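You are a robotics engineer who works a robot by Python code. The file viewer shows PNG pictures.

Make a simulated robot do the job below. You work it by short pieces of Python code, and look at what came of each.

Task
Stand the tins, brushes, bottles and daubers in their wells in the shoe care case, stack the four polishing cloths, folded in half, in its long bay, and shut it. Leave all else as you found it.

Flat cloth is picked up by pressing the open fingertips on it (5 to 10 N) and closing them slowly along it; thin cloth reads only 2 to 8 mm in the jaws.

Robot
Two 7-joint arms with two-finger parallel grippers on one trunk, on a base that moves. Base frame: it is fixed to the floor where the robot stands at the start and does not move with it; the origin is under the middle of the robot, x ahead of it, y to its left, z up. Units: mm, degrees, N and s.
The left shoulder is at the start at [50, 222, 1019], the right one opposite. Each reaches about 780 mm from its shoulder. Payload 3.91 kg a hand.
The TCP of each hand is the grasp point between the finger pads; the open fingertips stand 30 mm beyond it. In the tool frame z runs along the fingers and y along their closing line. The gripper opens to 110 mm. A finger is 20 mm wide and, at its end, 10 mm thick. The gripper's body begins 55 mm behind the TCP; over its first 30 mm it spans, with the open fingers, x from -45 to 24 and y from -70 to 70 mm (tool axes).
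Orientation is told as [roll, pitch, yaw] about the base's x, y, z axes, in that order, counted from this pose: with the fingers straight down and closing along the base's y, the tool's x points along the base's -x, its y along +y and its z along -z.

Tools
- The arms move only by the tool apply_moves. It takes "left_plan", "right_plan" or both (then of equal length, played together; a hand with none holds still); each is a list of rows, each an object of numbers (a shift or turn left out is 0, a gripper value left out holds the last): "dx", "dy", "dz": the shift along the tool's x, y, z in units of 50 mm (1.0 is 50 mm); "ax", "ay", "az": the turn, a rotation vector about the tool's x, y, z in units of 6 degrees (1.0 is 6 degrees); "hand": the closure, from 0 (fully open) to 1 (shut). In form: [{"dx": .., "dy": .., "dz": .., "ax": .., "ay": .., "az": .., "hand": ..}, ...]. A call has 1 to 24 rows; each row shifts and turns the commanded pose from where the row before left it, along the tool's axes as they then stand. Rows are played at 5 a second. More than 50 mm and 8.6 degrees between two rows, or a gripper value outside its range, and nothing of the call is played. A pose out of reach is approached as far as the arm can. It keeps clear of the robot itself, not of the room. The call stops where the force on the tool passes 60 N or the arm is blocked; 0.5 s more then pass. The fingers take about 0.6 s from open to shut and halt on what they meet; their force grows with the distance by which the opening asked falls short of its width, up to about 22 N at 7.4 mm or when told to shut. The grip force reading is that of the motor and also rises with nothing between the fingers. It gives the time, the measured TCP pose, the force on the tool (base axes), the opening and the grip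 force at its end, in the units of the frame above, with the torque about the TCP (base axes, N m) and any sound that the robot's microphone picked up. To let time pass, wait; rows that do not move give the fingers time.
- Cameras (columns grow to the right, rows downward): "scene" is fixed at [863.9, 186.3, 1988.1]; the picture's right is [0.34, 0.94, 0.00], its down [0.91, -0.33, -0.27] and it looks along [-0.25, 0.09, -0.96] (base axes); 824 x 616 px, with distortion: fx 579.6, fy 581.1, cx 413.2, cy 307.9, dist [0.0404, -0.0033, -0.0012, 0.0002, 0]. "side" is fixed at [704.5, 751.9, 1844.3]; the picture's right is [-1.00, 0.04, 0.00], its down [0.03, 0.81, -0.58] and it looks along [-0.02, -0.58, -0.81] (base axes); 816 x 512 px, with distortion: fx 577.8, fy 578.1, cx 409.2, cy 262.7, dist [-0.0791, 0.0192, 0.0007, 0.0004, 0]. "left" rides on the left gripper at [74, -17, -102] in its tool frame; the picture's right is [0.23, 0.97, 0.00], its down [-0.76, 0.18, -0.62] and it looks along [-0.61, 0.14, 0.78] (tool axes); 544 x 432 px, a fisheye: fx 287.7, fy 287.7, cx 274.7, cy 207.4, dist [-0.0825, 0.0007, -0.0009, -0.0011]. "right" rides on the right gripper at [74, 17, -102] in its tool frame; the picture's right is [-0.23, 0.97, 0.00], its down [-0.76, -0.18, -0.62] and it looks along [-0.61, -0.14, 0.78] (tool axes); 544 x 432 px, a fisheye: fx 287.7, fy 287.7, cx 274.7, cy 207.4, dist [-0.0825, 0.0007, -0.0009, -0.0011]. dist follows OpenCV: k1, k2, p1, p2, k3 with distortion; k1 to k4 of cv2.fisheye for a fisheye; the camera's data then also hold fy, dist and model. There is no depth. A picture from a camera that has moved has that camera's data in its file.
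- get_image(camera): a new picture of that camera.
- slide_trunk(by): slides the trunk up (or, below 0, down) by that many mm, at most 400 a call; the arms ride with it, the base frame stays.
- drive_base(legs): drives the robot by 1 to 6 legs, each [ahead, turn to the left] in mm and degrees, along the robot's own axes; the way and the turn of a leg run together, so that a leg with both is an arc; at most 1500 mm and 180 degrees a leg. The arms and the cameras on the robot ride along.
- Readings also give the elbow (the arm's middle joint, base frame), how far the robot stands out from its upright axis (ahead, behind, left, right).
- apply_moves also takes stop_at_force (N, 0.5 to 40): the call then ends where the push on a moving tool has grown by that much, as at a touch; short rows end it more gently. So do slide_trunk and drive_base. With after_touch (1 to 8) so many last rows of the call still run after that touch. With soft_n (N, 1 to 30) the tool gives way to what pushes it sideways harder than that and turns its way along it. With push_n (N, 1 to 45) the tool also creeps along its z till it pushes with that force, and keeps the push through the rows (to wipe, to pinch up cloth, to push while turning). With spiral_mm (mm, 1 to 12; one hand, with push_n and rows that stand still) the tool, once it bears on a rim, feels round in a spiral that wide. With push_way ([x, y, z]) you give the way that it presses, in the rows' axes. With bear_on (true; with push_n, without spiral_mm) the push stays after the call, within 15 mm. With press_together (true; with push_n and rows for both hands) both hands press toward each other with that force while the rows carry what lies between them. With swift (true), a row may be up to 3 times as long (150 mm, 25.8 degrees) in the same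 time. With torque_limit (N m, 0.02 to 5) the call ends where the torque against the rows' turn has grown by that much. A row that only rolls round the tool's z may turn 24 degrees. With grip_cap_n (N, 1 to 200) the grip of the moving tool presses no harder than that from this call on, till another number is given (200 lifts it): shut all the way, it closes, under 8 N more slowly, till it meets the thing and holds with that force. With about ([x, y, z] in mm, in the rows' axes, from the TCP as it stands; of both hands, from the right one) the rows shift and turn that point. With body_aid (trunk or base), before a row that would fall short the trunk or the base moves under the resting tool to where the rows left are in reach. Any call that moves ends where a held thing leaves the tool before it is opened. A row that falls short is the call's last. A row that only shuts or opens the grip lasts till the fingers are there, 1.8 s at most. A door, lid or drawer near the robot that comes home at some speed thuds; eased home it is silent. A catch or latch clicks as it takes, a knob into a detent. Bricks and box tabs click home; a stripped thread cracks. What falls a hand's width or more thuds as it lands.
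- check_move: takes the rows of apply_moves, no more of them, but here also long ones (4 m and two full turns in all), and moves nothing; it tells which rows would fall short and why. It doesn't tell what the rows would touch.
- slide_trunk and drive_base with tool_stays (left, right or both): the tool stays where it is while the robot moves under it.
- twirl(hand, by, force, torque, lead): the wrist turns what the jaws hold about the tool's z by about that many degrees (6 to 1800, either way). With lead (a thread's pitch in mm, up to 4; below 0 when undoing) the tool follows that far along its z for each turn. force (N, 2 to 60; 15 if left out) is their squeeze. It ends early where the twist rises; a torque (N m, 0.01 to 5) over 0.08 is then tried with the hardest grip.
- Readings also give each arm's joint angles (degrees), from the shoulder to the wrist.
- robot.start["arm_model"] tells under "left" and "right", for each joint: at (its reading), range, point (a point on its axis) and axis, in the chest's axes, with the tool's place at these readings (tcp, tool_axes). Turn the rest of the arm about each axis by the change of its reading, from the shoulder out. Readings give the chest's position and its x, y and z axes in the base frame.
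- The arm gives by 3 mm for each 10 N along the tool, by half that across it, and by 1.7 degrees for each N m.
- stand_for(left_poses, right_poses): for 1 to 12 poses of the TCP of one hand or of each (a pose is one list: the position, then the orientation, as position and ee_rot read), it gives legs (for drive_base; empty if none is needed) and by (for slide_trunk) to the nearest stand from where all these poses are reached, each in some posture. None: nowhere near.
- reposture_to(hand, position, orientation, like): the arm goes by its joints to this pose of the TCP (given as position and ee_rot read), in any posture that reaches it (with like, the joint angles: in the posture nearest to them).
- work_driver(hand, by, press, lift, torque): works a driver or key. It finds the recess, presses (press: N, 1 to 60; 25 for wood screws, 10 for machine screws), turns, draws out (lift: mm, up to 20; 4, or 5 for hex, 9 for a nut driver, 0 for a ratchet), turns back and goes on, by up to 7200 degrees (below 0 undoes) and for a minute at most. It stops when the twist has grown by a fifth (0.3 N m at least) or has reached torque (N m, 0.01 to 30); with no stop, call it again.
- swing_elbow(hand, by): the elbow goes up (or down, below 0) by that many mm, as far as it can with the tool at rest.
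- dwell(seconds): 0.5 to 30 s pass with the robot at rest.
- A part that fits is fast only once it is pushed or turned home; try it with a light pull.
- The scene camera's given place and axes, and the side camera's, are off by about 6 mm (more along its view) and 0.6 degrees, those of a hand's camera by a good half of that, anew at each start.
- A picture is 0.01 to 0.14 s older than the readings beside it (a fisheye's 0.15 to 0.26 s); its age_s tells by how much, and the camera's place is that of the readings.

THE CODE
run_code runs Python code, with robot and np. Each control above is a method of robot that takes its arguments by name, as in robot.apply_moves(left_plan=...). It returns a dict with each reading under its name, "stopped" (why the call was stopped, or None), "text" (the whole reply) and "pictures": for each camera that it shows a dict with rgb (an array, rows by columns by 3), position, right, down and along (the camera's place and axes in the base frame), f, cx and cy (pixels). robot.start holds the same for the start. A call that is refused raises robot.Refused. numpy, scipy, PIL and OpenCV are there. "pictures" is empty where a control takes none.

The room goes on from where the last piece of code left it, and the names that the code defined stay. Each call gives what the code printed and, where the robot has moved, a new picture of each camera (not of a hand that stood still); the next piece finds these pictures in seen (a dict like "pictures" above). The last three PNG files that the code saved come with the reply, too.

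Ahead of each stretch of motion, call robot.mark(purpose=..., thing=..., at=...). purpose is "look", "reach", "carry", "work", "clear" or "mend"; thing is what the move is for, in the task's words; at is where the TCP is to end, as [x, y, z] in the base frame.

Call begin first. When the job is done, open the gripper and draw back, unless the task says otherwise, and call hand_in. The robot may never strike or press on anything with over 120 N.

Request:
begin()

```text
The code runs in /workdir/runs/start0.
time_s: 0.0
left_position: [270.9, 299.1, 1219.2]
left_ee_rot: [0.0, 0.0, 0.0]
left_ft_force: [0.0, 0.0, 0.0]
left_ft_torque: [0.0, 0.0, 0.0]
left_finger_gap: 110.0
left_gripper_force: 0.1
left_joint angles: [8.4, 146.0, 25.9, 86.3, -28.6, 115.2, -158.9]
left_elbow: [31.0, 381.0, 1271.0]
right_position: [402.2, -31.8, 1203.2]
right_ee_rot: [0.0, 0.0, 0.0]
right_ft_force: [0.0, 0.0, 0.0]
right_ft_torque: [0.0, 0.0, 0.0]
right_finger_gap: 110.0
right_gripper_force: 0.0
right_joint angles: [151.1, -0.2, -124.1, 49.9, 154.8, -110.7, 42.9]
right_elbow: [204.0, -204.0, 1274.0]
trunk travel left (down, up): [-261.0, 221.0]
robot x, y, heading: [0.2, -3.3, -0.1]
stands out: [450.0, 290.0, 450.0, 290.0]
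chest position: [-0.0, 0.0, 1019.3]
chest axes: [[1.0, 0.0, 0.0], [0.0, 1.0, 0.0], [0.0, 0.0, 1.0]]
at 0 s; pictures: scene, right, left, side
```

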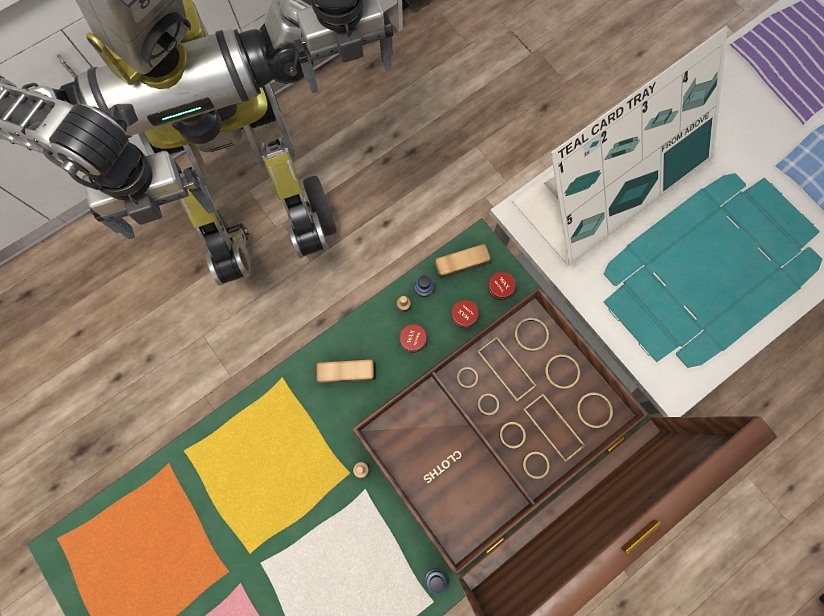

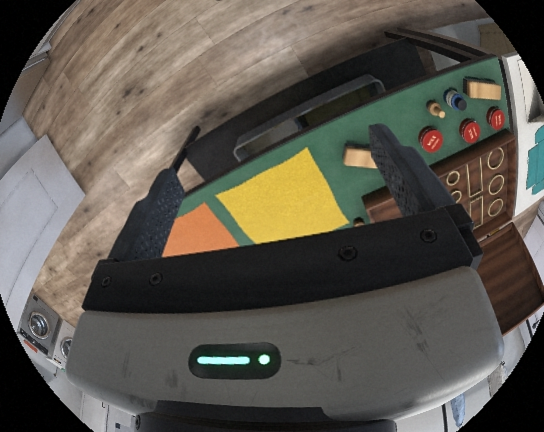

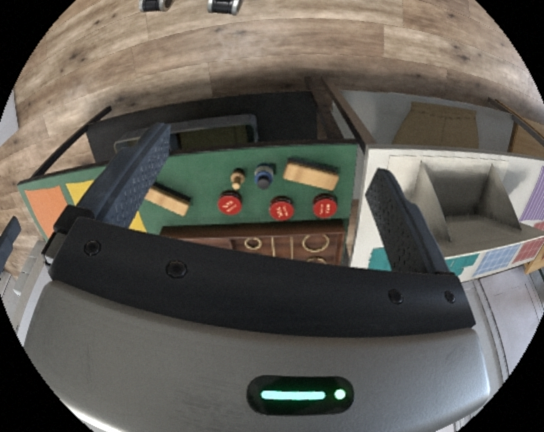

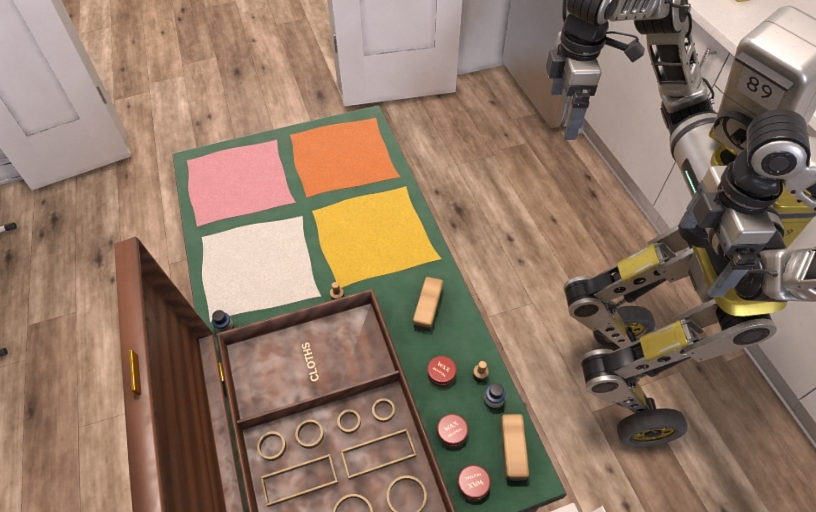

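```python
import cv2, json
from PIL import Image
s=robot.start
print(s.keys())
for k,v in s.items():
    if k not in('pictures','text'): print(k, v)
for n,p in s['pictures'].items():
    print(n,{k:(v if k!='rgb' else v.shape) for k,v in p.items()})
    Image.fromarray(p['rgb']).save(f'/workdir/runs/start0/{n}0.png')
def crop(p,x0,y0,x1,y1,sc,name,grid=20):
    rgb=p['rgb'] if isinstance(p,dict) else p
    im=cv2.resize(rgb[y0:y1,x0:x1],None,fx=sc,fy=sc,interpolation=cv2.INTER_CUBIC)
    im=np.ascontiguousarray(im)
    if grid:
        for x in range((x0//grid+1)*grid,x1,grid):
            X=int((x-x0+.5)*sc); cv2.line(im,(X,0),(X,8),(0,255,255),1); cv2.putText(im,str(x),(X-12,20),0,0.4,(0,255,255),1)
        for y in range((y0//grid+1)*grid,y1,grid):
            Y=int((y-y0+.5)*sc); cv2.line(im,(0,Y),(8,Y),(0,255,255),1); cv2.putText(im,str(y),(10,Y+4),0,0.4,(0,255,255),1)
    Image.fromarray(im).save(name)
P0=s['pictures']
crop(P0['scene'],300,200,680,616,3,'a.png')
crop(P0['side'],180,250,580,512,3,'b.png')
```

```text
dict_keys(['stopped', 'text', 'time_s', 'left_position', 'left_ee_rot', 'left_ft_force', 'left_ft_torque', 'left_finger_gap', 'left_gripper_force', 'left_joint angles', 'left_elbow', 'right_position', 'right_ee_rot', 'right_ft_force', 'right_ft_torque', 'right_finger_gap', 'right_gripper_force', 'right_joint angles', 'right_elbow', 'trunk travel left (down, up)', 'robot x, y, heading', 'stands out', 'chest position', 'chest axes', 'pictures', 'arm_model'])
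stopped None
time_s 0.0
left_position [270.9, 299.1, 1219.2]
left_ee_rot [0.0, 0.0, 0.0]
left_ft_force [0.0, 0.0, 0.0]
left_ft_torque [0.0, 0.0, 0.0]
left_finger_gap 110.0
left_gripper_force 0.1
left_joint angles [8.4, 146.0, 25.9, 86.3, -28.6, 115.2, -158.9]
left_elbow [31.0, 381.0, 1271.0]
right_position [402.2, -31.8, 1203.2]
right_ee_rot [0.0, 0.0, 0.0]
right_ft_force [0.0, 0.0, 0.0]
right_ft_torque [0.0, 0.0, 0.0]
right_finger_gap 110.0
right_gripper_force 0.0
right_joint angles [151.1, -0.2, -124.1, 49.9, 154.8, -110.7, 42.9]
right_elbow [204.0, -204.0, 1274.0]
trunk travel left (down, up) [-261.0, 221.0]
robot x, y, heading [0.2, -3.3, -0.1]
stands out [450.0, 290.0, 450.0, 290.0]
chest position [-0.0, 0.0, 1019.3]
chest axes [[1.0, 0.0, 0.0], [0.0, 1.0, 0.0], [0.0, 0.0, 1.0]]
arm_model {'left': {'at': [8.37, 146.05, 25.92, 86.29, -28.62, 115.16, -158.94], 'range': [[-66.0, 170.0], [-23.0, 147.0], [-147.0, 147.0], [2.0, 144.0], [-164.0, 164.0], [-115.0, 115.0], [-172.0, 172.0]], 'point': [[50.0, 157.8, 0.0], [50.0, 222.2, 0.0], [39.2, 272.1, 73.3], [31.1, 381.2, 251.7], [105.5, 362.8, 306.7], [270.9, 299.0, 389.9], [270.9, 299.0, 334.9]], 'axis': [[0.0, -1.0, 0.0], [0.9893, 0.0, 0.1456], [0.1208, -0.5585, -0.8207], [0.5057, 0.7461, -0.4333], [-0.8446, 0.3257, -0.4249], [0.3596, 0.9331, 0.0004], [0.0001, -0.0004, 1.0]], 'slides': [False, False, False, False, False, False, False], 'tcp': [270.9, 299.1, 199.9], 'tool_axes': [[-1.0, 0.0002, 0.0001], [0.0002, 1.0, 0.0004], [-0.0001, 0.0004, -1.0]]}, 'right': {'at': [151.1, -0.23, -124.11, 49.93, 154.82, -110.71, 42.85], 'range': [[-66.0, 170.0], [-23.0, 147.0], [-147.0, 147.0], [2.0, 144.0], [-164.0, 164.0], [-115.0, 115.0], [-172.0, 172.0]], 'point': [[50.0, -157.8, 0.0], [50.0, -222.2, 0.0], [93.1, -221.9, 78.2], [203.6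, -204.5, 255.1], [267.9, -156.4, 304.6], [402.1, -31.8, 373.9], [402.1, -31.8, 318.9]], 'axis': [[0.0, -1.0, 0.0], [0.8755, 0.0, -0.4832], [0.4832, 0.0041, 0.8755], [-0.726, 0.5607, 0.3981], [0.6855, 0.6362, 0.354], [0.6803, -0.7329, -0.0003], [0.0001, 0.0005, -1.0]], 'slides': [False, False, False, False, False, False, False], 'tcp': [402.1, -31.7, 183.9], 'tool_axes': [[-1.0, -0.0003, -0.0001], [-0.0003, 1.0, 0.0005], [0.0001, 0.0005, -1.0]]}}
scene {'position': array([ 863.9,  186.3, 1988.1]), 'right': array([0.3393, 0.9407, 0.    ]), 'down': array([ 0.906 , -0.3268, -0.2691]), 'along': array([-0.2532,  0.0913, -0.9631]), 'f': 579.6, 'cx': 413.2, 'cy': 307.9, 'fy': 581.1, 'dist': array([ 0.0404, -0.0033, -0.0012,  0.0002,  0.    ]), 'model': 'radial', 'age_s': 0.128, 'rgb': (616, 824, 3)}
right {'position': array([ 328.1,  -13.7, 1304.3]), 'right': array([0.2265, 0.974 , 0.0018]), 'down': array([ 0.7613, -0.1782,  0.6234]), 'along': array([ 0.6076, -0.1398, -0.7818]), 'f': 287.7, 'cx': 274.7, 'cy': 207.4, 'fy': 287.7, 'dist': array([-0.0825,  0.0007, -0.0009, -0.0011]), 'model': 'fisheye', 'age_s': 0.23, 'rgb': (432, 544, 3)}
left {'position': array([ 196.3,  281.8, 1321.1]), 'right': array([-0.2272,  0.9739,  0.0015]), 'down': array([0.7613, 0.1766, 0.6238]), 'along': array([ 0.6073,  0.1429, -0.7815]), 'f': 287.7, 'cx': 274.7, 'cy': 207.4, 'fy': 287.7, 'dist': array([-0.0825,  0.0007, -0.0009, -0.0011]), 'model': 'fisheye', 'age_s': 0.178, 'rgb': (432, 544, 3)}
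side {'position': array([ 704.5,  751.9, 1844.3]), 'right': array([-0.9992,  0.0388,  0.    ]), 'down': array([ 0.0316,  0.814 , -0.58  ]), 'along': array([-0.0225, -0.5796, -0.8146]), 'f': 577.8, 'cx': 409.2, 'cy': 262.7, 'fy': 578.1, 'dist': array([-0.0791,  0.0192,  0.0007,  0.0004,  0.    ]), 'model': 'radial', 'age_s': 0.127, 'rgb': (512, 816, 3)}
at 0 s; pictures: side0.png, a.png, b.png
```

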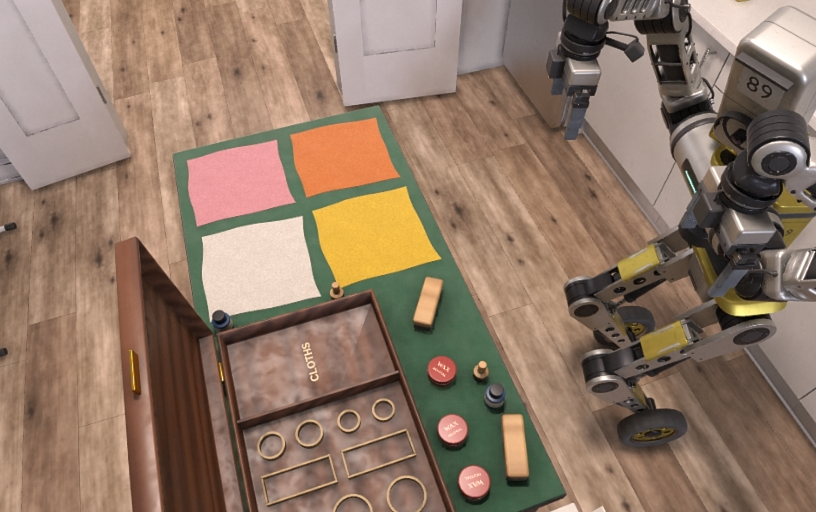

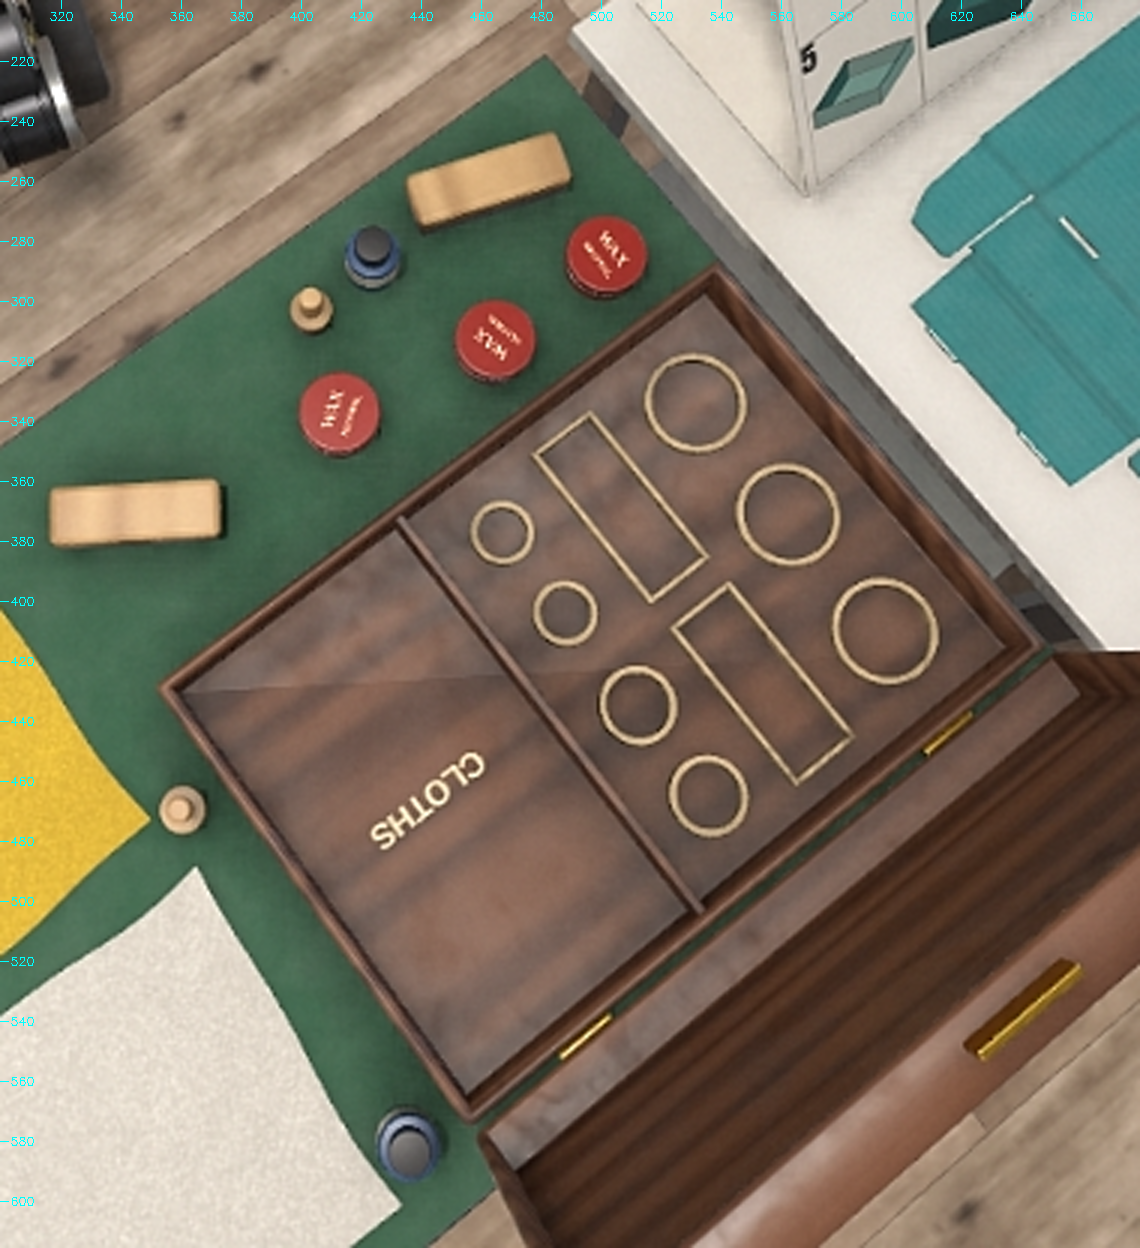

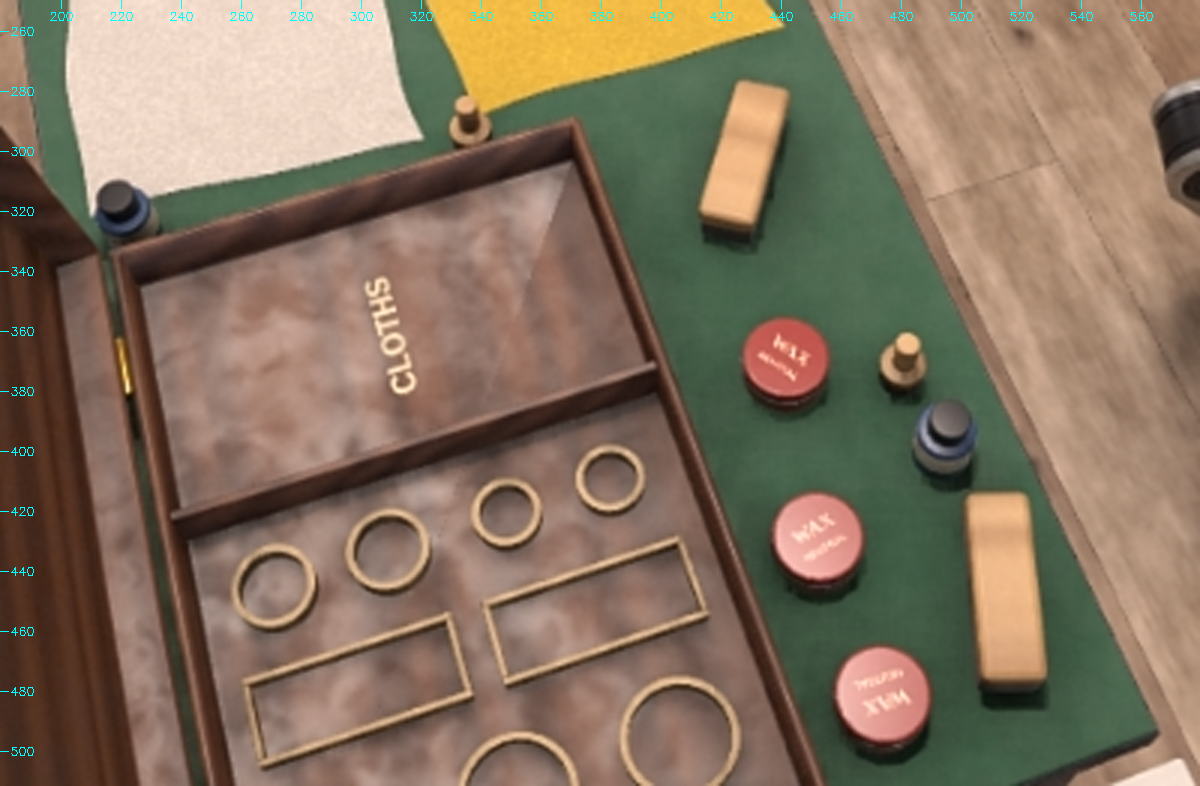

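```python
from scipy.spatial.transform import Rotation as Rot
from scipy.optimize import least_squares
np.set_printoptions(precision=1,suppress=True,linewidth=160)
def Kof(p): return np.array([[p['f'],0,p['cx']],[0,p.get('fy',p['f']),p['cy']],[0,0,1.]])
def Rof(p):
    R=np.array([p['right'],p['down'],p['along']],float)
    u,_,vt=np.linalg.svd(R); return u@vt
def ray(p,uv):
    uv=np.array(uv,float).reshape(-1,1,2)
    if p['model']=='fisheye':
        x=(uv[:,0,0]-p['cx'])/p['f']; y=(uv[:,0,1]-p['cy'])/p['fy']
        td=np.hypot(x,y); th=td.copy(); k=p['dist']
        for i in range(20):
            f=th*(1+k[0]*th**2+k[1]*th**4+k[2]*th**6+k[3]*th**8)-td
            df=1+3*k[0]*th**2+5*k[1]*th**4+7*k[2]*th**6+9*k[3]*th**8
            th-=f/df
        sn=np.sin(th)/np.maximum(td,1e-9)
        d=np.c_[x*sn,y*sn,np.cos(th)]
    else:
        n=cv2.undistortPoints(uv,Kof(p),np.array(p['dist'],float)).reshape(-1,2)
        d=np.c_[n,np.ones(len(n))]
    d=d@Rof(p); d/=np.linalg.norm(d,axis=1)[:,None]
    return d
def proj(p,X):
    X=np.array(X,float).reshape(-1,3); c=(X-p['position'])@Rof(p).T
    if p['model']=='fisheye':
        r=np.hypot(c[:,0],c[:,1]); th=np.arctan2(r,c[:,2]); k=p['dist']
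        td=th*(1+k[0]*th**2+k[1]*th**4+k[2]*th**6+k[3]*th**8)
        sn=td/np.maximum(r,1e-9)
        return np.c_[p['cx']+p['f']*c[:,0]*sn,p['cy']+p['fy']*c[:,1]*sn]
    return cv2.projectPoints(c,np.zeros(3),np.zeros(3),Kof(p),np.array(p['dist'],float))[0].reshape(-1,2)
def onz(p,uv,z):
    d=ray(p,uv); t=(z-p['position'][2])/d[:,2]
    return np.squeeze(p['position']+d*t[:,None])
def tri(*obs):
    A=np.zeros((3,3));b=np.zeros(3)
    for p,uv in obs:
        d=ray(p,uv)[0];M=np.eye(3)-np.outer(d,d);A+=M;b+=M@p['position']
    X=np.linalg.solve(A,b)
    return X,[np.round(proj(p,X)[0]-uv,1) for p,uv in obs]
A=lambda x,y:(300+x/3-.5,200+y/3-.5)
B=lambda x,y:(180+x/3-.5,250+y/3-.5)
pairs={'tinA':(A(340,412),B(786,357)),'tinB':(A(495,339),B(818,537)),'tinC':(A(606,255),B(883,693)),
'bot1':(A(373,243),B(951,418)),'dau1':(A(311,299),B(907,345)),'dau2':(A(180,810),B(466,105)),'bot2':(A(409,1153),B(117,197)),
'br1':(A(135,512),B(745,152)),'br2':(A(489,179),B(1005,588)),
'w_d1':(A(502,532),B(610,479)),'w_d2':(A(565,613),B(507,513)),'w_b1':(A(638,705),B(388,550)),'w_b2':(A(708,796),B(274,586)),
'w_t1':(A(696,402),B(680,735)),
'r1a':(A(533,456),B(680,539)),'r1b':(A(590,413),B(707,615)),'r1c':(A(708,556),B(507,684)),'r1d':(A(652,601),B(485,604)),
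'r2a':(A(672,629),B(449,615)),'r2b':(A(730,584),B(472,694)),'r2c':(A(853,737),B(262,766)),'r2d':(A(797,783),B(245,683)),
'caseFR':(A(160,687),B(577,119)),'caseBR':(A(470,1119),B(112,251)),'floorFR':(A(183,692),B(572,163)),
'divF':(A(400,519),B(655,365)),'divB':(A(701,912),B(173,516)),
'tableFL':(A(546,55),B(1157,732)),'yel':(A(150,819),B(484,113)),'wh':(A(197,867),B(423,140)),
'hinge':(A(585,1037),B(124,366)),'handle':(A(1028,1012),(134,371)),'tableFR':((28,544),(380,106)),'or1':((58,537),(376,118)),'or2':((170,464),(400,177)),'y1':((184,451),(407,186)),'y2':((283,377),(441,260))}
T={}
for k,(a,b) in pairs.items():
    T[k],e=tri((P0['scene'],a),(P0['side'],b)); print(k,T[k],e)
crop(P0['left'],130,130,380,280,5,'a.png')
crop(P0['right'],320,50,544,260,5,'b.png')
crop(P0['side'],90,90,460,512,3,'c.png')
```

```text
tinA [619.8 276.  823.4] [array([1.1, 1.8]), array([ 2.1, -0.7])]
tinB [608.1 394.9 822.9] [array([1.3, 2. ]), array([ 2.6, -0.9])]
tinC [578.2 489.6 825.1] [array([1.3, 1.9]), array([ 2.7, -1. ])]
bot1 [523.7 335.  854.9] [array([1.3, 2.1]), array([ 2.6, -1. ])]
dau1 [544.6 282.2 848.1] [array([1.2, 2. ]), array([ 2.3, -0.9])]
dau2 [829.9  92.3 849.2] [array([0.8, 1.1]), array([ 1.2, -0.3])]
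bot2 [1060.7  159.4  852.6] [array([0.7, 1. ]), array([ 1. , -0.2])]
br1 [637.8 122.7 826.2] [array([1. , 1.6]), array([ 1.8, -0.6])]
br2 [499.3 432.3 827.6] [array([1.4, 2.3]), array([ 3. , -1.1])]
w_d1 [733.7 351.5 818. ] [array([1.3, 1.8]), array([ 2.3, -0.8])]
w_d2 [797.7 371.3 817.9] [array([1.2, 1.6]), array([ 2. , -0.6])]
w_b1 [869.1 393.5 821.3] [array([1.2, 1.5]), array([ 1.9, -0.6])]
w_b2 [936.7 413.8 821.4] [array([1.1, 1.3]), array([ 1.7, -0.5])]
w_t1 [696.1 508.1 823.9] [array([1.3, 1.7]), array([ 2.5, -0.9])]
r1a [691.9 390.6 816. ] [array([1.2, 1.7]), array([ 2.2, -0.8])]
r1b [677.6 438.2 817.9] [array([1.2, 1.7]), array([ 2.3, -0.8])]
r1c [795.3 475.2 820.7] [array([1.3, 1.6]), array([ 2.3, -0.8])]
r1d [809.8 428.2 820.9] [array([1.1, 1.4]), array([ 1.9, -0.6])]
r2a [831.1 433.8 819.8] [array([1.1, 1.4]), array([ 1.9, -0.6])]
r2b [816.4 481.  822.1] [array([1. , 1.2]), array([ 1.6, -0.5])]
r2c [934.4 517.3 820.4] [array([1.2, 1.3]), array([ 1.9, -0.6])]
r2d [948.4 470.9 821.9] [array([1.1, 1.3]), array([ 1.8, -0.5])]
caseFR [753.6 103.7 844.9] [array([0.8, 1.2]), array([ 1.3, -0.4])]
caseBR [1056.6  200.5  853.5] [array([1. , 1.4]), array([ 1.5, -0.3])]
floorFR [758.7 114.4 805.3] [array([1. , 1.4]), array([ 1.6, -0.5])]
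divF [704.6 287.3 842.2] [array([1. , 1.4]), array([ 1.7, -0.6])]
divB [996.7 377.6 844.9] [array([0.9, 1.1]), array([ 1.4, -0.4])]
tableFL [415.1 512.8 799.5] [array([1.5, 2.6]), array([ 3.6, -1.3])]
yel [825.1  67.3 799.5] [array([0.1, 0.2]), array([ 0.2, -0.1])]
wh [866.   87.4 798.5] [array([0.8, 1.2]), array([ 1.2, -0.3])]
hinge [1037.7  282.1  852.5] [array([0.9, 1.2]), array([ 1.3, -0.3])]
handle [1039.2  435.8 1184. ] [array([0.1, 0.1]), array([ 0.2, -0. ])]
tableFR [ 736.6 -546.5  783.8] [array([-0.1, -0.1]), array([-0.1,  0. ])]
or1 [ 746.2 -487.2  791.8] [array([0.4, 0.6]), array([ 0.5, -0.2])]
or2 [ 687.8 -260.9  792.3] [array([0.1, 0.2]), array([ 0.2, -0.1])]
y1 [ 672.1 -229.8  791.6] [array([-0.1, -0.1]), array([-0.1,  0. ])]
y2 [600.6  -3.3 791.2] [array([0.8, 1.4]), array([ 1.4, -0.5])]
at 0 s; pictures: a.png, b.png, c.png
```

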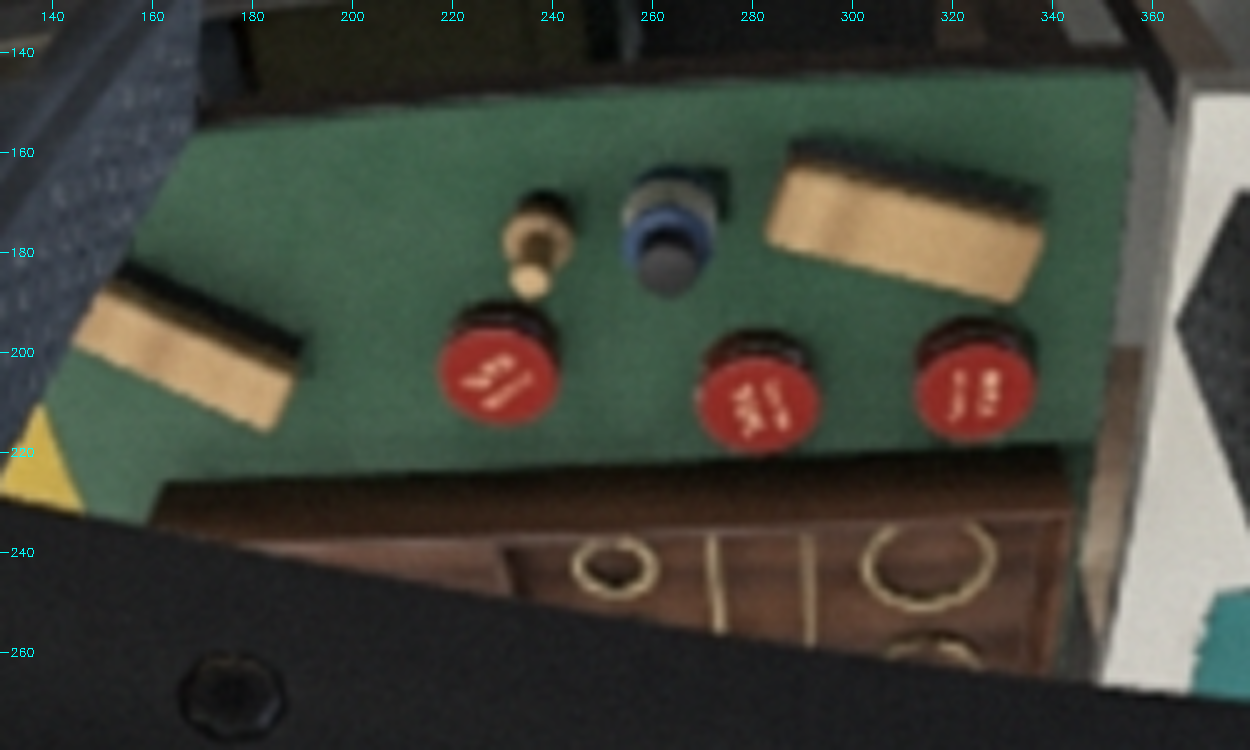

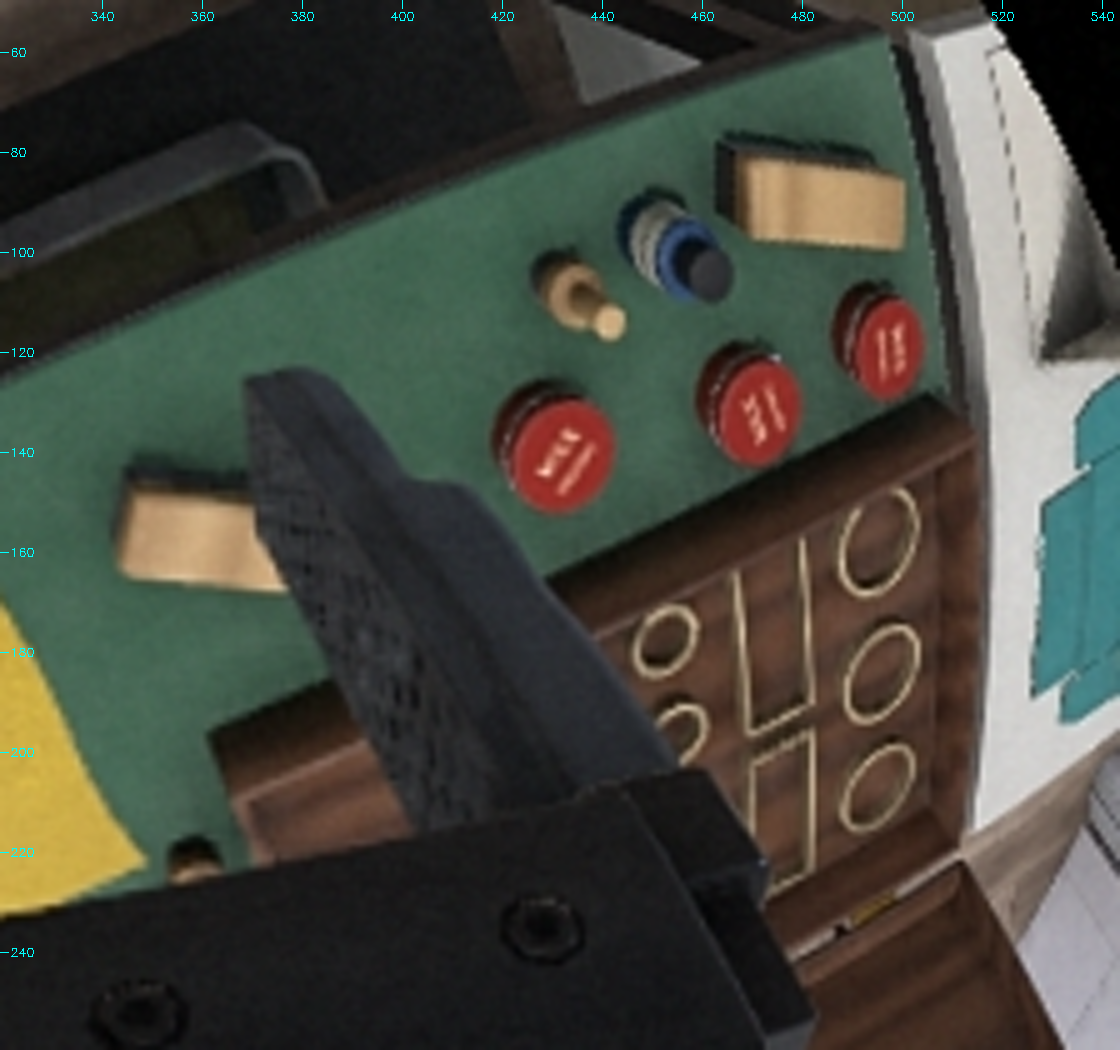

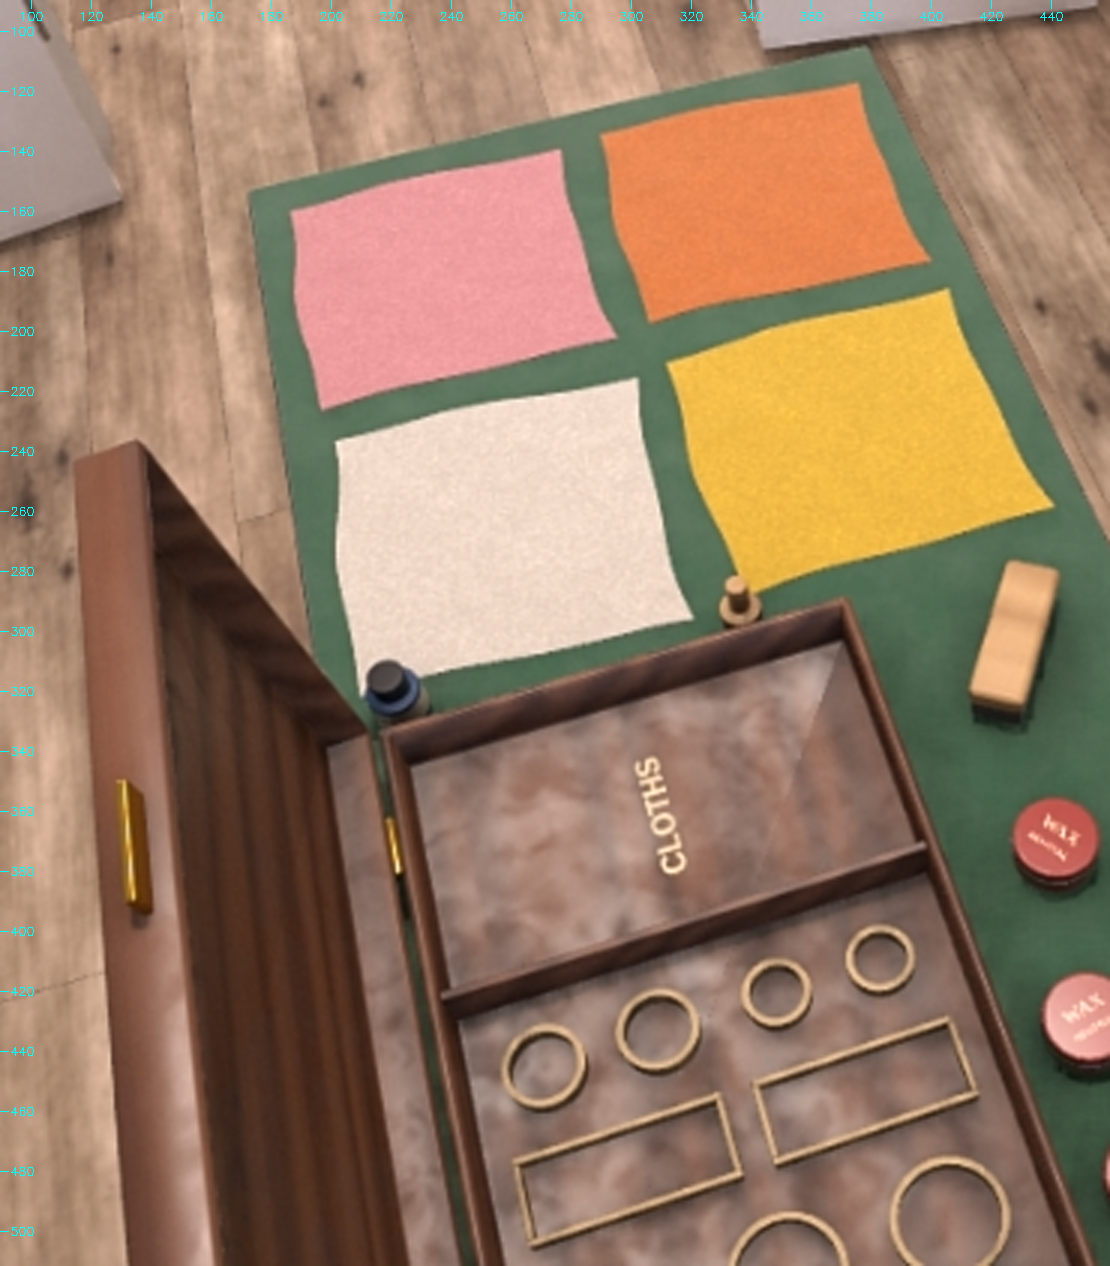

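```python
crop(P0['scene'],0,0,420,310,3,'a.png')
crop(P0['side'],520,0,816,470,3,'b.png')
im=np.vstack([P0['left']['rgb'][:220],P0['right']['rgb'][:220]])
im=(255*(im/255.)**0.55).astype(np.uint8)
crop(im,0,0,544,440,2.5,'c.png')
```

```text
at 0 s; pictures: a.png, b.png, c.png
```

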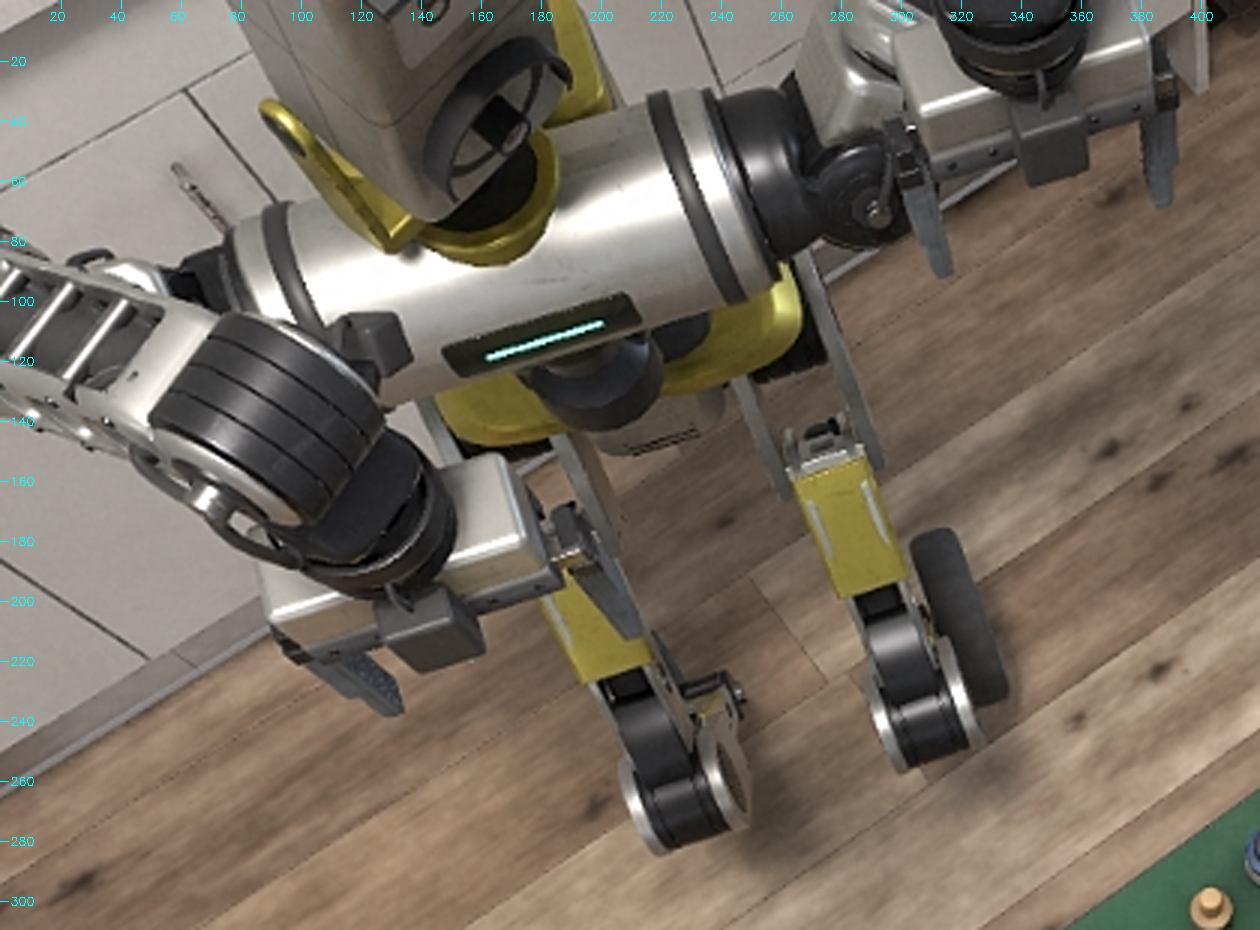

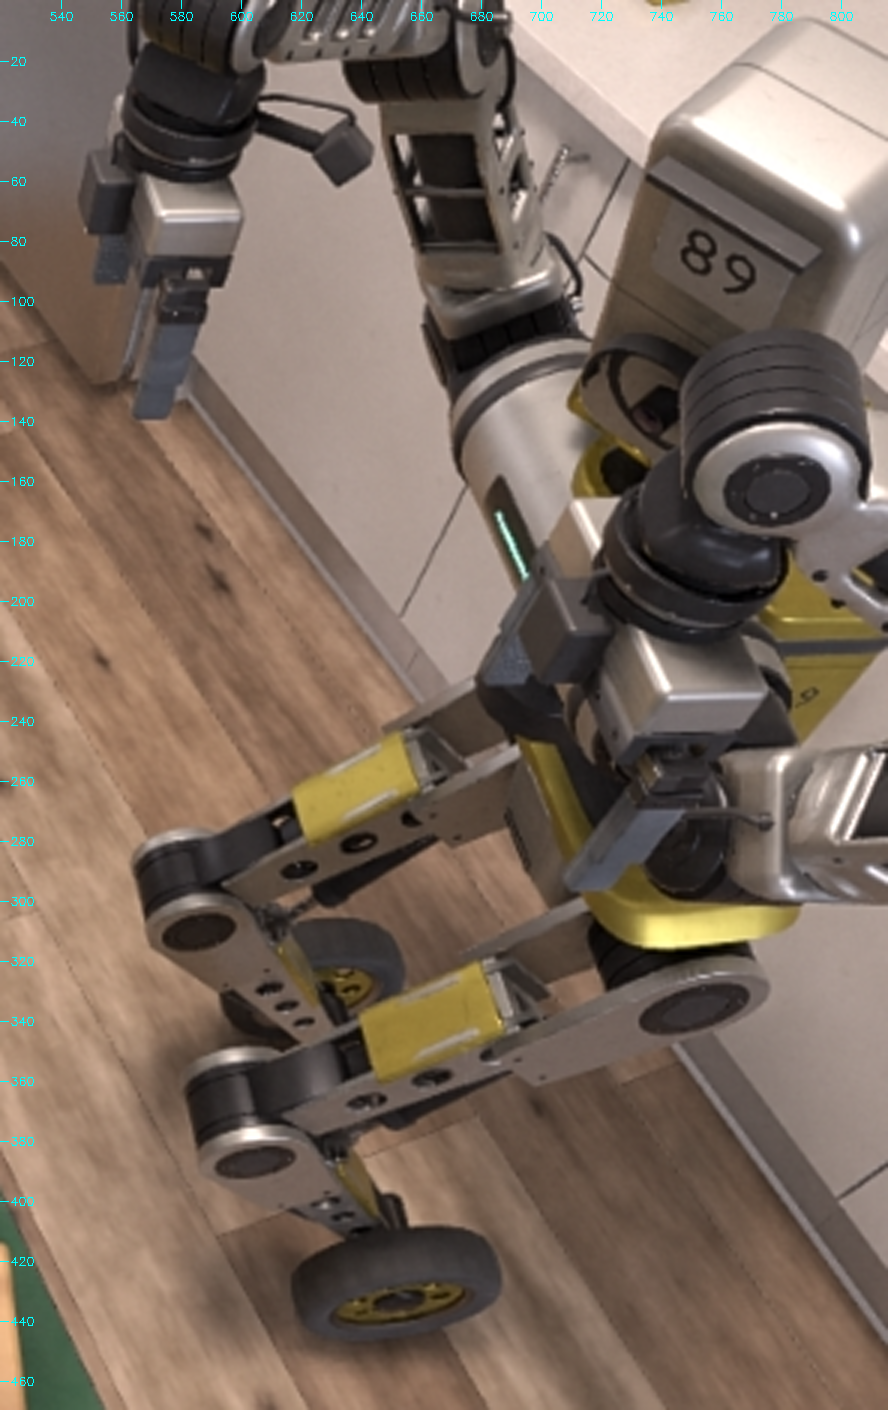

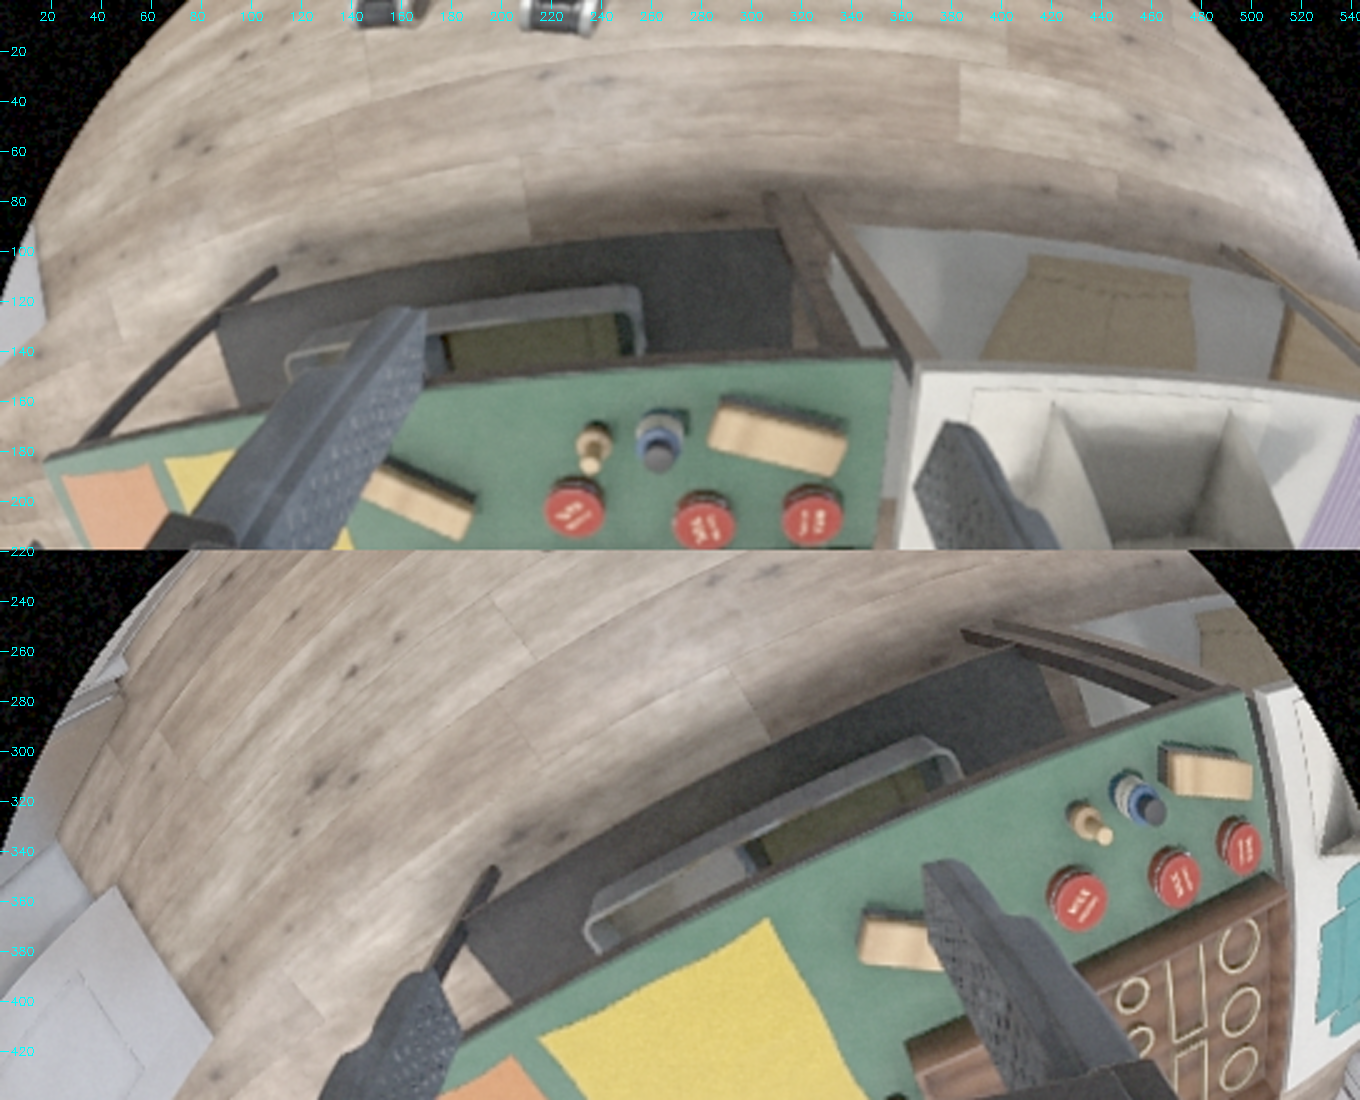

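```python
a=lambda x,y:(x/3-.5,y/3-.5); b=lambda x,y:(520+x/3-.5,y/3-.5)
cl=lambda x,y:(x/2.5-.5,y/2.5-.5); cr=lambda x,y:(x/2.5-.5,y/2.5-.5-220)
S,D,L,R=P0['scene'],P0['side'],P0['left'],P0['right']
print('kneeL',tri((S,a(925,725)),(D,b(235,1105))))
print('kneeLdisc',tri((S,a(965,695)),(D,b(255,1162))))
print('kneeRdisc',tri((S,a(728,778)),(D,b(198,930))))
print('knee front',tri((S,a(940,760)),(D,b(188,1110))))
print('thigh yellow',tri((S,a(905,580)),(D,b(378,1080))),tri((S,a(866,460)),(D,b(500,1030))))
print('wheel',onz(D,b(398,1302),100),onz(D,b(293,1300),100))
print('chest led',tri((S,a(488,357)),(D,b(498,512))))
print('pelvis',tri((S,a(690,420)),(D,b(560,880))))
print('pelvis yel',tri((S,a(780,350)),(D,b(625,935))))
print('shelf L',tri((L,cl(778,229)),(R,cr(1015,645))))
print('shelf R',tri((L,cl(220,317)),(R,cr(467,915))))
print('bin L',tri((L,cl(635,287)),(R,cr(925,738))))
print('bin R',tri((L,cl(288,355)),(R,cr(587,920))))
print('leg L',tri((L,cl(770,195)),(R,cr(963,635))))
print('leg R',tri((L,cl(277,269)),(R,cr(495,868))))
th=np.radians(17); U=np.array([np.cos(th),np.sin(th),0]);V=np.array([-np.sin(th),np.cos(th),0])
for k,x in T.items(): print(k,np.array([x@U,x@V,x[2]]))
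print(robot.stand_for(right_poses=[[1060,160,850,0,0,17]]))
```

```text
kneeL (array([175.5, 117.6, 446.6]), [array([0.6, 1.1]), array([ 1.2, -0.5])])
kneeLdisc (array([157.8, 163.2, 430.4]), [array([1.6, 2.8]), array([ 3.2, -1.3])])
kneeRdisc (array([160.7, -73.4, 430.3]), [array([1.3, 2.1]), array([ 2.2, -0.9])])
knee front (array([217.6, 121. , 449.8]), [array([1. , 1.7]), array([ 1.9, -0.8])])
thigh yellow (array([ 85.9, 147.1, 550.9]), [array([1.1, 2.2]), array([ 2.5, -1. ])]) (array([ 17.7, 151.3, 642.4]), [array([1.3, 2.7]), array([ 3. , -1.2])])
wheel [-73.8 191.5 100. ] [ 36.3 183.3 100. ]
chest led (array([ 114.2,  -38.6, 1027.6]), [array([1.4, 2.7]), array([ 2.4, -1.3])])
pelvis (array([-71.2,  19.3, 646.7]), [array([0.6, 1.3]), array([ 1.3, -0.6])])
pelvis yel (array([-59.4, 115.1, 718.7]), [array([0.5, 1.2]), array([ 1.3, -0.5])])
shelf L (array([447.2, 485.4, 235.3]), [array([0. , 0.1]), array([-0.1, -0.1])])
shelf R (array([ 716.3, -462.2,  309. ]), [array([-0.1, -0.3]), array([0.2, 0.3])])
bin L (array([590.4, 291.4, 264.3]), [array([0.2, 1. ]), array([-0.6, -0.9])])
bin R (array([ 738.8, -257.3,  386.2]), [array([0.1, 0.6]), array([-0.4, -0.6])])
leg L (array([454.9, 509.8, -71.7]), [array([0.1, 0.8]), array([-0.5, -0.7])])
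leg R (array([ 747.6, -506.7,    0.5]), [array([0.1, 0.6]), array([-0.4, -0.5])])
tinA [673.4  82.8 823.4]
tinB [697.  199.9 822.9]
tinC [696.1 299.2 825.1]
bot1 [598.8 167.3 854.9]
dau1 [603.3 110.7 848.1]
dau2 [ 820.7 -154.4  849.2]
bot2 [1060.9 -157.6  852.6]
br1 [645.8 -69.2 826.2]
br2 [603.9 267.5 827.6]
w_d1 [804.4 121.7 818. ]
w_d2 [871.4 121.8 817.9]
w_b1 [946.2 122.2 821.3]
w_b2 [1016.7  121.9  821.4]
w_t1 [814.2 282.4 823.9]
r1a [775.9 171.3 816. ]
r1b [776.1 221.  817.9]
r1c [899.5 221.9 820.7]
r1d [899.6 172.7 820.9]
r2a [921.6 171.8 819.8]
r2b [921.4 221.3 822.1]
r2c [1044.8  221.5  820.4]
r2d [1044.6  173.   821.9]
caseFR [ 751.  -121.2  844.9]
caseBR [1069.1 -117.2  853.5]
floorFR [ 758.9 -112.4  805.3]
divF [757.8  68.8 842.2]
divB [1063.5   69.7  844.9]
tableFL [546.9 369.  799.5]
yel [ 808.7 -176.8  799.5]
wh [ 853.7 -169.6  798.5]
hinge [1074.8  -33.6  852.5]
handle [1121.2  112.9 1184. ]
tableFR [ 544.6 -738.   783.8]
or1 [ 571.2 -684.1  791.8]
or2 [ 581.5 -450.6  792.3]
y1 [ 575.5 -416.3  791.6]
y2 [ 573.4 -178.8  791.2]
{'stopped': None, 'text': 'legs: None\nby: None', 'legs': None, 'by': None, 'pictures': {}}
at 0 s; pictures: scene, side
```

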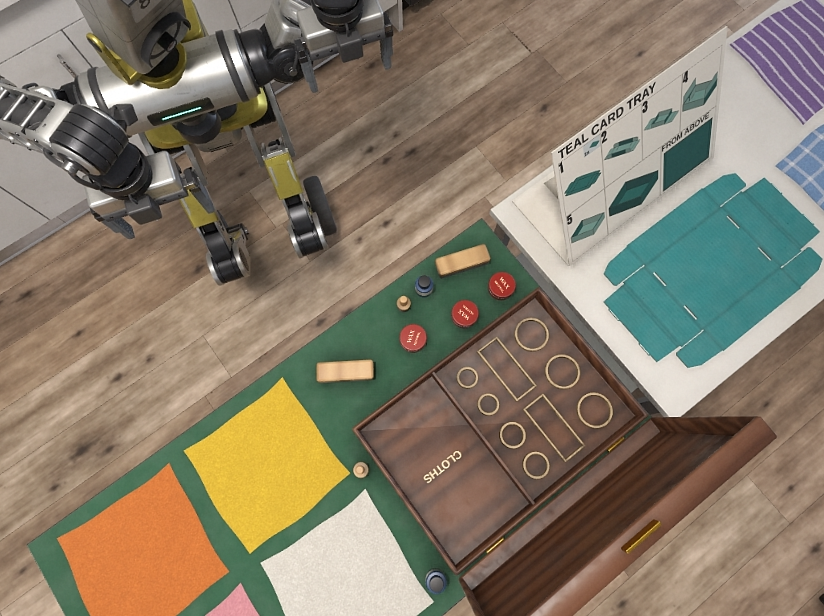

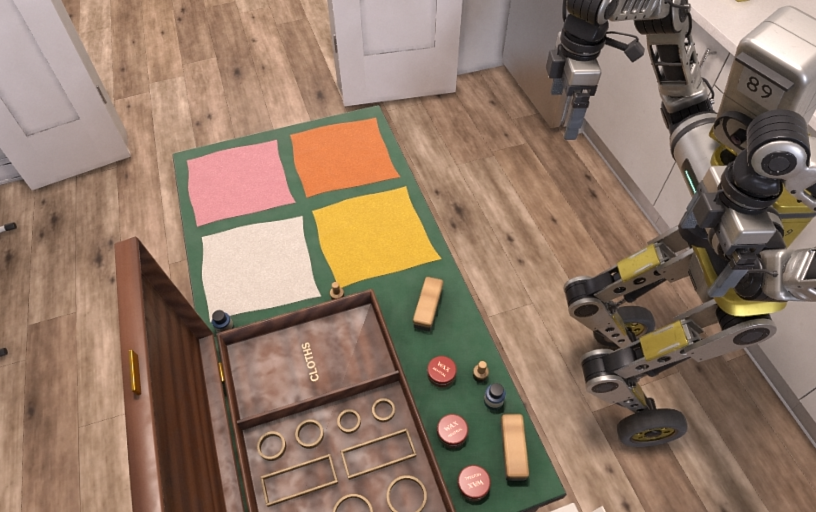

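```python
def avg(cam,n=8):
    ims=[];p=None
    for i in range(n):
        r=robot.get_image(camera=cam); p=r['pictures'][cam]; ims.append(p['rgb'].astype(np.float32))
    p=dict(p); p['flt']=np.mean(ims,0); p['rgb']=np.clip(p['flt']+.5,0,255).astype(np.uint8); p['read']={k:v for k,v in r.items() if k not in('pictures',)}
    return p
Q0={c:avg(c) for c in('scene','side','left','right')}
print(Q0['left']['read'])
for c in('left','right'): print(Q0[c]['position'],Q0[c]['right']*1000,Q0[c]['along']*1000)
def W(u,v,z): return u*U+v*V+np.array([0,0,z])
def uvz(x): x=np.asarray(x); return np.stack([x@U,x@V,x[...,2]],-1)
for u,v in((700,-200),(800,-200),(900,-200),(950,-200),(1000,-200),(1050,-200)):
    print(u,v,robot.stand_for(right_poses=[list(W(u,v,830))+[0,0,17]])['text'])
im=np.vstack([Q0['left']['flt'][60:200,60:380],Q0['right']['flt'][10:150,170:490]])
im=np.clip(255*(im/160.)**0.6,0,255).astype(np.uint8)
crop(im,0,0,320,280,4,'c.png')
crop(Q0['left'],200,130,380,280,7,'a.png')
```

```text
{'stopped': None, 'text': 'taken', 'taken': ''}
[ 196.3  281.8 1321.1] [-227.2  973.9    1.5] [ 607.3  142.9 -781.5]
[ 328.1  -13.7 1304.3] [226.5 974.    1.8] [ 607.6 -139.8 -781.8]
700 -200 legs: [[0.0, 33.7], [270.4, 0.0], [0.0, -33.7]]
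by: 0.0
800 -200 legs: [[0.0, 18.4], [237.2, 0.0], [0.0, 11.6]]
by: 0.0
900 -200 legs: [[0.0, 33.7], [270.4, 0.0], [0.0, 26.3]]
by: 0.0
950 -200 legs: [[0.0, -26.6], [335.4, 0.0], [0.0, 116.6]]
by: 0.0
1000 -200 legs: [[0.0, -26.6], [335.4, 0.0], [0.0, 116.6]]
by: 0.0
1050 -200 legs: None
by: None
at 0 s; pictures: scene, side, c.png, a.png
```

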